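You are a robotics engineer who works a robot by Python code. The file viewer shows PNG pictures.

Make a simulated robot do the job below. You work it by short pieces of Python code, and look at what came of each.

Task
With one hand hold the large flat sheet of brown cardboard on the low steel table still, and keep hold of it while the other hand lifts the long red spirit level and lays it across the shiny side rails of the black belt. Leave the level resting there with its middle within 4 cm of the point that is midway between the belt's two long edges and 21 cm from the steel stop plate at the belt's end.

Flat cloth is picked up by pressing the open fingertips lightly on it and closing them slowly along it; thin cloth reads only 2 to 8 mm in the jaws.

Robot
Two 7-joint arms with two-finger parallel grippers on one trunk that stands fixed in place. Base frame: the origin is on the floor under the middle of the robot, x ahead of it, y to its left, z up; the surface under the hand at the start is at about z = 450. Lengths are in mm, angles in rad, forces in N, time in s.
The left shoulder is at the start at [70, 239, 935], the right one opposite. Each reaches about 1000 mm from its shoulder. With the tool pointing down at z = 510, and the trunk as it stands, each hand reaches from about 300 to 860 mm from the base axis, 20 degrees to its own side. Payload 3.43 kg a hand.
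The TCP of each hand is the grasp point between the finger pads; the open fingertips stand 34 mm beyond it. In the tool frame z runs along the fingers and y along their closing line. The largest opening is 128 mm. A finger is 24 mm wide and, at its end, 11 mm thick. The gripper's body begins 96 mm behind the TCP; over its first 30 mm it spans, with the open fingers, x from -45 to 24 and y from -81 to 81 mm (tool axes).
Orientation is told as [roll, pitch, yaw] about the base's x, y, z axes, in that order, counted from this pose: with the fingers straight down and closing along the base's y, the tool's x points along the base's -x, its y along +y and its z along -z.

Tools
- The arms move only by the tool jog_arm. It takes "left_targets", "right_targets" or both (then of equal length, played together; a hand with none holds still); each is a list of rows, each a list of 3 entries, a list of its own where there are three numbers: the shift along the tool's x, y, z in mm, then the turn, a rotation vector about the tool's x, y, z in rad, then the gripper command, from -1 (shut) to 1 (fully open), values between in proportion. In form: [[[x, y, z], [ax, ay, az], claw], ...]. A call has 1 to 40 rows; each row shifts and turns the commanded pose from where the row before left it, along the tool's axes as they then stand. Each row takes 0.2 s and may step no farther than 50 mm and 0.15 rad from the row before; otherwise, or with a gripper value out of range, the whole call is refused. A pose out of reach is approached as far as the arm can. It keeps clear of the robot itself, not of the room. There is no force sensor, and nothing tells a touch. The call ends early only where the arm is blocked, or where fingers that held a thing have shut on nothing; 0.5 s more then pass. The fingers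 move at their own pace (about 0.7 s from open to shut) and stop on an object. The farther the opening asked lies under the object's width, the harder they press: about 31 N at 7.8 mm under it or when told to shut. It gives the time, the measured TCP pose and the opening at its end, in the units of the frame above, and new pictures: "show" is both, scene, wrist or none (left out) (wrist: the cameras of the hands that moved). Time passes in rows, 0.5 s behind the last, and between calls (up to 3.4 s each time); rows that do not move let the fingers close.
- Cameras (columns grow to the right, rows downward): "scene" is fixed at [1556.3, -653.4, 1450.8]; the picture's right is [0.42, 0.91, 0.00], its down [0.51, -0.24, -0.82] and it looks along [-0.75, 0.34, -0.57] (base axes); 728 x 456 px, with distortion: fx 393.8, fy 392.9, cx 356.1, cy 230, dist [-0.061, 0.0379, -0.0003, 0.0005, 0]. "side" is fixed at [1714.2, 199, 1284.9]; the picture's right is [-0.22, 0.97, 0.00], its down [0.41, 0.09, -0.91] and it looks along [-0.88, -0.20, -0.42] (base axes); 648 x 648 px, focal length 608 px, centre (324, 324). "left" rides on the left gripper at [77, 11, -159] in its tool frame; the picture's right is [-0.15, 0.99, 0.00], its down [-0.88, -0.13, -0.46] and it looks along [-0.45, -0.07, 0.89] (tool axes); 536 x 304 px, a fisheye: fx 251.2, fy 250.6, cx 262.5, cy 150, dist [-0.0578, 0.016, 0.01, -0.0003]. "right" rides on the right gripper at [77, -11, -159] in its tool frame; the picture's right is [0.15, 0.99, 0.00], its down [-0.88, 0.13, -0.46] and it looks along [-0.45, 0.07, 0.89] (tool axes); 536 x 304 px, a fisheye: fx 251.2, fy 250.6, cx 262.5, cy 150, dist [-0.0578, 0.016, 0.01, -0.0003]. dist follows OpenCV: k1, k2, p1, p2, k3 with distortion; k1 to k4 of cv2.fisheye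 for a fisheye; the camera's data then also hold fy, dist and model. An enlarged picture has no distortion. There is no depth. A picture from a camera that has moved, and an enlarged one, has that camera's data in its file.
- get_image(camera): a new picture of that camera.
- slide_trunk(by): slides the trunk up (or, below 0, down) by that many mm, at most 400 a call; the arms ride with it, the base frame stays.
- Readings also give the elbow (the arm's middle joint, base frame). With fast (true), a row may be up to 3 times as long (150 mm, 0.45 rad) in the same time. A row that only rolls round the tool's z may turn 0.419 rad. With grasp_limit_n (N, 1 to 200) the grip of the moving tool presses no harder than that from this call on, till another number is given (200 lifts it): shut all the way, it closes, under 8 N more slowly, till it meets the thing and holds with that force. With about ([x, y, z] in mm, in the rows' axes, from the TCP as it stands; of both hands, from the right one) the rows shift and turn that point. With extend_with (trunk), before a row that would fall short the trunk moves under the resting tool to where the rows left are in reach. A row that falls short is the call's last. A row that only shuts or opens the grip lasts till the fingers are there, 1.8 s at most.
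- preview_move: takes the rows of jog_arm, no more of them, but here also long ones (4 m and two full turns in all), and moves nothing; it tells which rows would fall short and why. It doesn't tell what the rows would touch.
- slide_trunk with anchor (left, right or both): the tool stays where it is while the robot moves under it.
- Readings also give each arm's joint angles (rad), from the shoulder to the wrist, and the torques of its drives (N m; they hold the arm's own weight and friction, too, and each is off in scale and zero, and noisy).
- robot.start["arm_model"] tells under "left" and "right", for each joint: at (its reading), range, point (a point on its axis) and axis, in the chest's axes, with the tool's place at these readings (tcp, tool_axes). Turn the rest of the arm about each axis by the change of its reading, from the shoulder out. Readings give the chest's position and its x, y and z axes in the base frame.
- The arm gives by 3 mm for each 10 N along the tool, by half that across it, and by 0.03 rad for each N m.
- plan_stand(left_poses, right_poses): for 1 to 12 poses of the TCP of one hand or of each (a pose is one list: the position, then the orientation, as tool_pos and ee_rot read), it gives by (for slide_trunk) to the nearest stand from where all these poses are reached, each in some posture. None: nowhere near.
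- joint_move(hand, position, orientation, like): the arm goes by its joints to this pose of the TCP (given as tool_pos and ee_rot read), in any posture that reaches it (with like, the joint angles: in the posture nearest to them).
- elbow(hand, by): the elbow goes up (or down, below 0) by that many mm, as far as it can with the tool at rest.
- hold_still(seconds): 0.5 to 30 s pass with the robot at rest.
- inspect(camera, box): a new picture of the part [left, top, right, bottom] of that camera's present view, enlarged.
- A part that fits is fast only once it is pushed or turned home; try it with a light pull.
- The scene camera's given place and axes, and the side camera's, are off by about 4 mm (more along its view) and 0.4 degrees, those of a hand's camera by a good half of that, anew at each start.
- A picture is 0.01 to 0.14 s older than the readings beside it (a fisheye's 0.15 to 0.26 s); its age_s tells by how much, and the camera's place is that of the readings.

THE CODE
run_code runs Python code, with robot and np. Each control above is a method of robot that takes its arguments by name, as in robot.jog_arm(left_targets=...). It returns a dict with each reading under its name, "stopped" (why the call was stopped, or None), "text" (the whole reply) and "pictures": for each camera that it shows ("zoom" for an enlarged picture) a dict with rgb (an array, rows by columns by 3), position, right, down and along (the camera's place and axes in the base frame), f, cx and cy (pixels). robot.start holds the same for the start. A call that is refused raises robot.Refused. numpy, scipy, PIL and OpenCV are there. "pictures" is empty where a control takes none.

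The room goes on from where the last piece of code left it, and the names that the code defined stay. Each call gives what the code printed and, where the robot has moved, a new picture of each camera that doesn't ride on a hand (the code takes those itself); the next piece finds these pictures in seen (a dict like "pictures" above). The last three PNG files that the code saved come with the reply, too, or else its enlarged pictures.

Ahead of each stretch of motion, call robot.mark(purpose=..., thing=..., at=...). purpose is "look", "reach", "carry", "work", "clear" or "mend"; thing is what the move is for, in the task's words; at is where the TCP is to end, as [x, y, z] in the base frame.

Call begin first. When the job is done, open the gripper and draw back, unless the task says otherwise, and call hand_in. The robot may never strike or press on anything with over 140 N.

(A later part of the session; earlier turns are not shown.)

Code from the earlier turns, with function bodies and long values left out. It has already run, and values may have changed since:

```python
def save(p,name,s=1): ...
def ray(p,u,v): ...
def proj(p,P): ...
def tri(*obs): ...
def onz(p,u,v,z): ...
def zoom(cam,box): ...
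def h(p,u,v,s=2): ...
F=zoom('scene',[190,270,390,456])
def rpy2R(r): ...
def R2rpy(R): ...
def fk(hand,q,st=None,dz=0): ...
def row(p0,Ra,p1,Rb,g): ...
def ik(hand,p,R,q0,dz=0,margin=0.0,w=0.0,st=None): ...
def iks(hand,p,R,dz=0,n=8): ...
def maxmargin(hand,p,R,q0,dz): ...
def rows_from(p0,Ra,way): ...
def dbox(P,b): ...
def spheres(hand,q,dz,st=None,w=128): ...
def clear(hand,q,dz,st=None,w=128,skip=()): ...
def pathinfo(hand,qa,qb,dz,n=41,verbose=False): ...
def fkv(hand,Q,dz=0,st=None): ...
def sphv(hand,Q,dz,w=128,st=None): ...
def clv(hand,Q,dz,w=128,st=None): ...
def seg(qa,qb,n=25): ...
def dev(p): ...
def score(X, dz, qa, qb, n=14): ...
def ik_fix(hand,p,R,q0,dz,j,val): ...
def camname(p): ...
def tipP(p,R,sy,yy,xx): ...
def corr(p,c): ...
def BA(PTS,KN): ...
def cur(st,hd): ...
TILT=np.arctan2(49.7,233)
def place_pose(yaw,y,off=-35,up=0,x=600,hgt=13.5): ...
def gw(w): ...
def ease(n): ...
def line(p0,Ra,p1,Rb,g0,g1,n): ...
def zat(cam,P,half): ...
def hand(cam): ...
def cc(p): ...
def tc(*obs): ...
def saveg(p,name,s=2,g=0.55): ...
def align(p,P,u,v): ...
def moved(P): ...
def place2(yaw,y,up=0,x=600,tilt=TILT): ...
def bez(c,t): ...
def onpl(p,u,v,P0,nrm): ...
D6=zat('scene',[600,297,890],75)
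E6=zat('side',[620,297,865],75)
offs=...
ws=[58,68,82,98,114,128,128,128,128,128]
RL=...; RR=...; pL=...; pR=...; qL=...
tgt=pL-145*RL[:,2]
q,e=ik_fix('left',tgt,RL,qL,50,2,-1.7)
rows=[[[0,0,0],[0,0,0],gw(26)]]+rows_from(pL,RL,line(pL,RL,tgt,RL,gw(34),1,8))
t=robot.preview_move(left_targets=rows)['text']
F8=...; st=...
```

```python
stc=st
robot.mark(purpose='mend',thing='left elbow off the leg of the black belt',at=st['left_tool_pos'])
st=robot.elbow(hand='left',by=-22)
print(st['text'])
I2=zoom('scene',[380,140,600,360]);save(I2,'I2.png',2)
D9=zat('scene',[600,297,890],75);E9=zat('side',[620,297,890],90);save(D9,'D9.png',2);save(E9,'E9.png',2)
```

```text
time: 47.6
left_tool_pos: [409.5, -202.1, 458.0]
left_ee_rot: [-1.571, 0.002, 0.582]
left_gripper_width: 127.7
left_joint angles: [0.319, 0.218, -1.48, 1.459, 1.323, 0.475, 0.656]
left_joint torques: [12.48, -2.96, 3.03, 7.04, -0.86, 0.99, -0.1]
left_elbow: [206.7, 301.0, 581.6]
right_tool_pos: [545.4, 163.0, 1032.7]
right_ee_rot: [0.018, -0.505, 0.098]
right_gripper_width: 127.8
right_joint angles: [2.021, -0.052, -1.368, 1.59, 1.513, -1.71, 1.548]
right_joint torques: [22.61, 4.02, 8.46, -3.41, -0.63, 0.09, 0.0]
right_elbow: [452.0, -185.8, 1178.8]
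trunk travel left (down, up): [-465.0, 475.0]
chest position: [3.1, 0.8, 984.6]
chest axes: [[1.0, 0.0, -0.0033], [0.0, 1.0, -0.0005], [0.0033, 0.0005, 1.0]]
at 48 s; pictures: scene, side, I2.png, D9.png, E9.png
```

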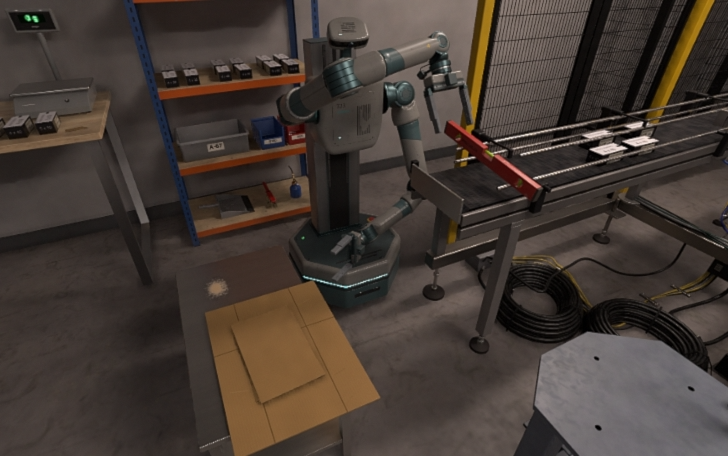

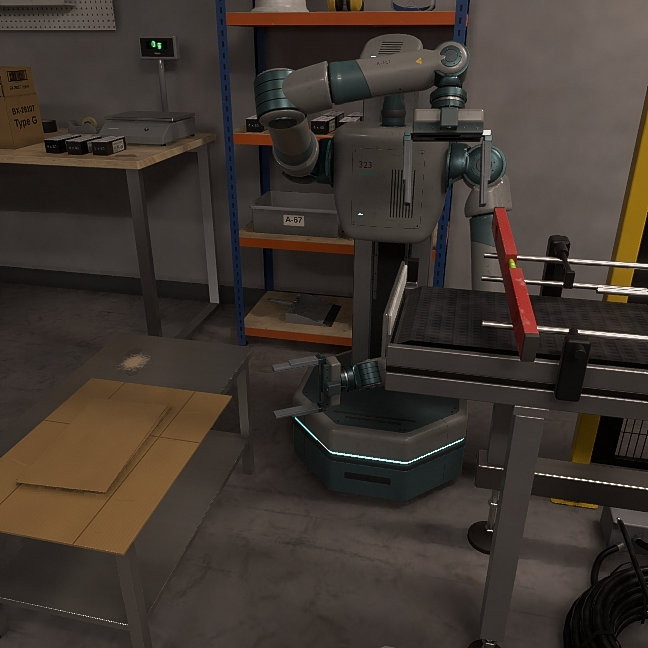

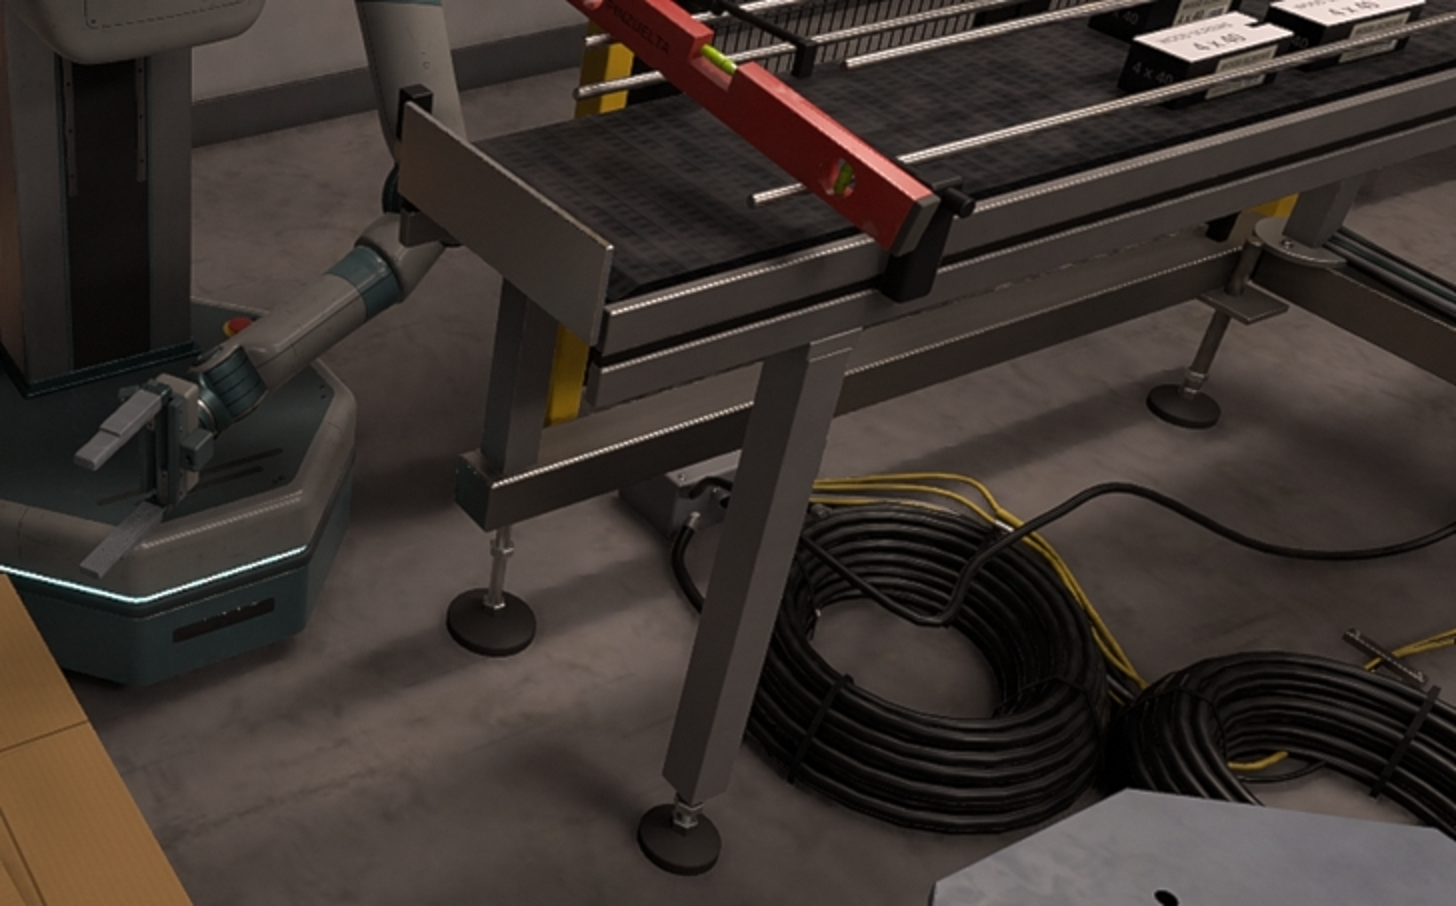

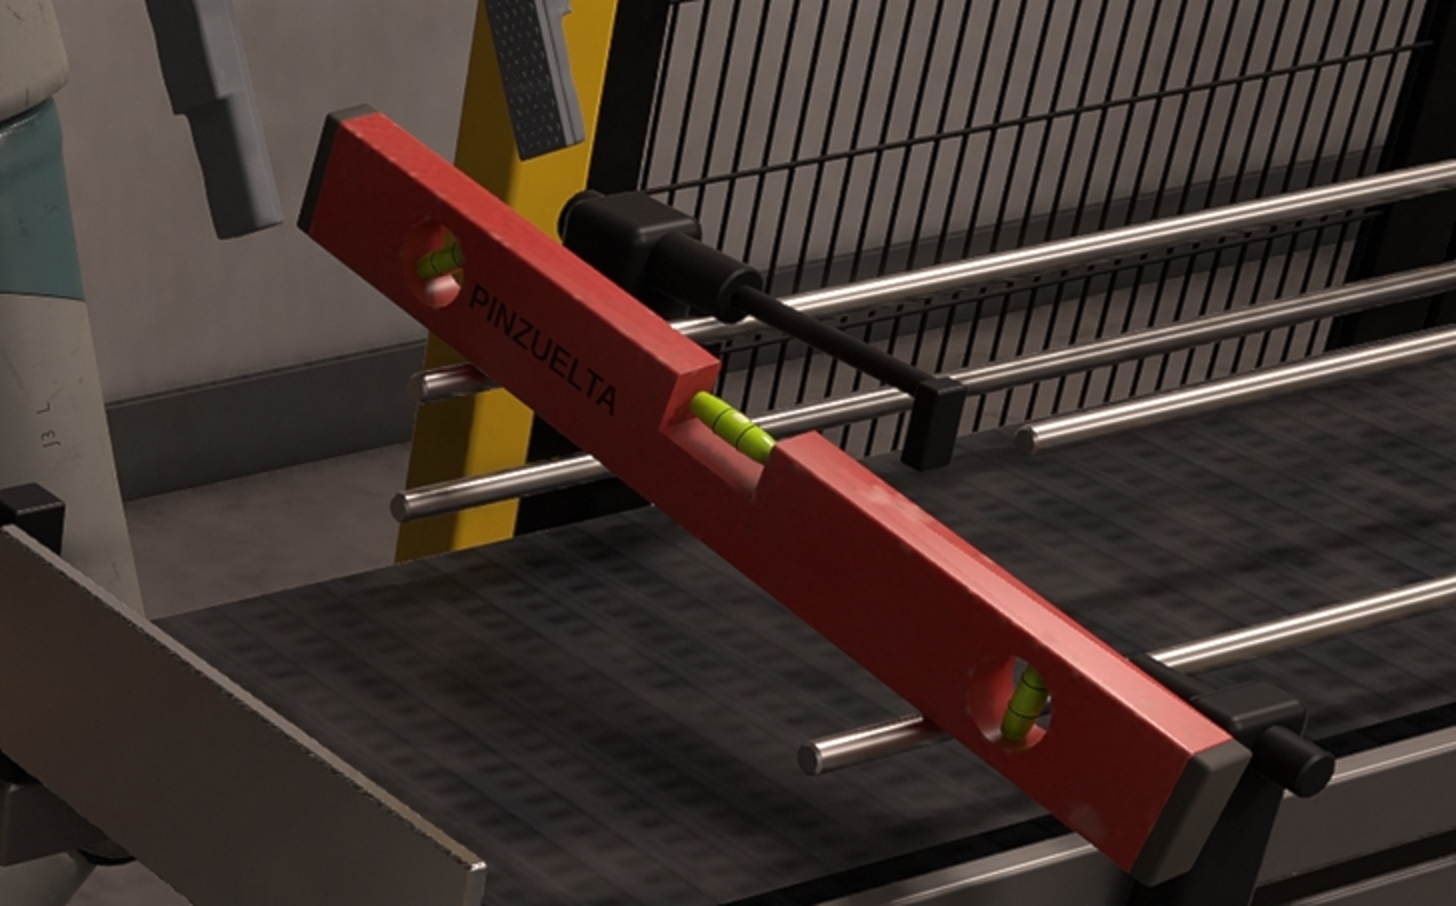

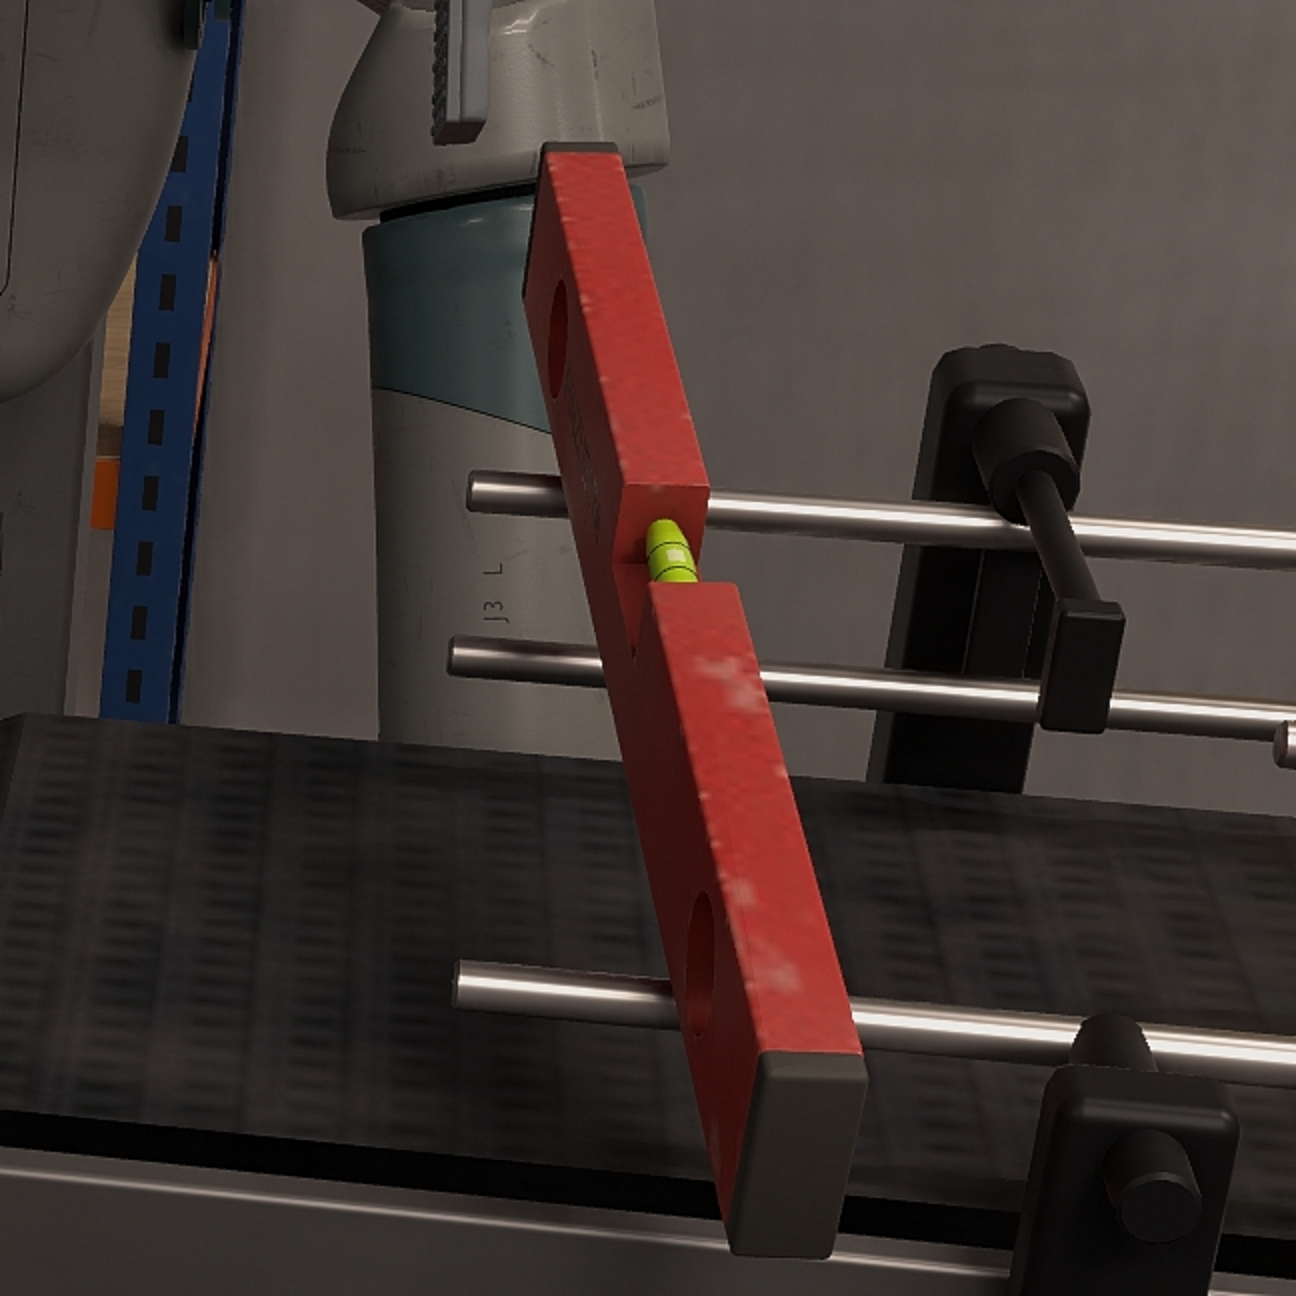

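```python
c4=np.array([tc(h(D9,*a),h(E9,*b))[0] for a,b in [((340,122),(548,153)),((383,111),(622,153)),((1192,754),(761,1052)),((1233,738),(861,1053))]])
mid=c4.mean(0)-25*np.array([np.sin(TILT),0,np.cos(TILT)])
print(c4,'middle',mid.round(1),'target',(465.5+735.2)/2,86+210)
print('sheet corners shift',[(onz(cc(F8),u/2,v/2,458)-onz(cc(F),u0/2,v0/2,458)).round(1) for (u,v),(u0,v0) in [((325,207),(325,207)),((1164,612),(1163,612))]])
print('contact force estimate',np.hypot((29.07-15)/0.385,(13.12+3)/0.425))
```

```text
[[396.3 263.  962.6]
 [395.7 283.9 963.7]
 [817.2 309.6 874. ]
 [814.7 330.2 874.5]] middle [600.8 296.7 894.3] target 600.35 296
sheet corners shift [array([0., 0., 0.]), array([0.2, 0.5, 0. ])]
contact force estimate 52.67077486377519
at 48 s; pictures: none, as the robot has not moved
```

Request:
hand_in()

```text
Handed in.
```

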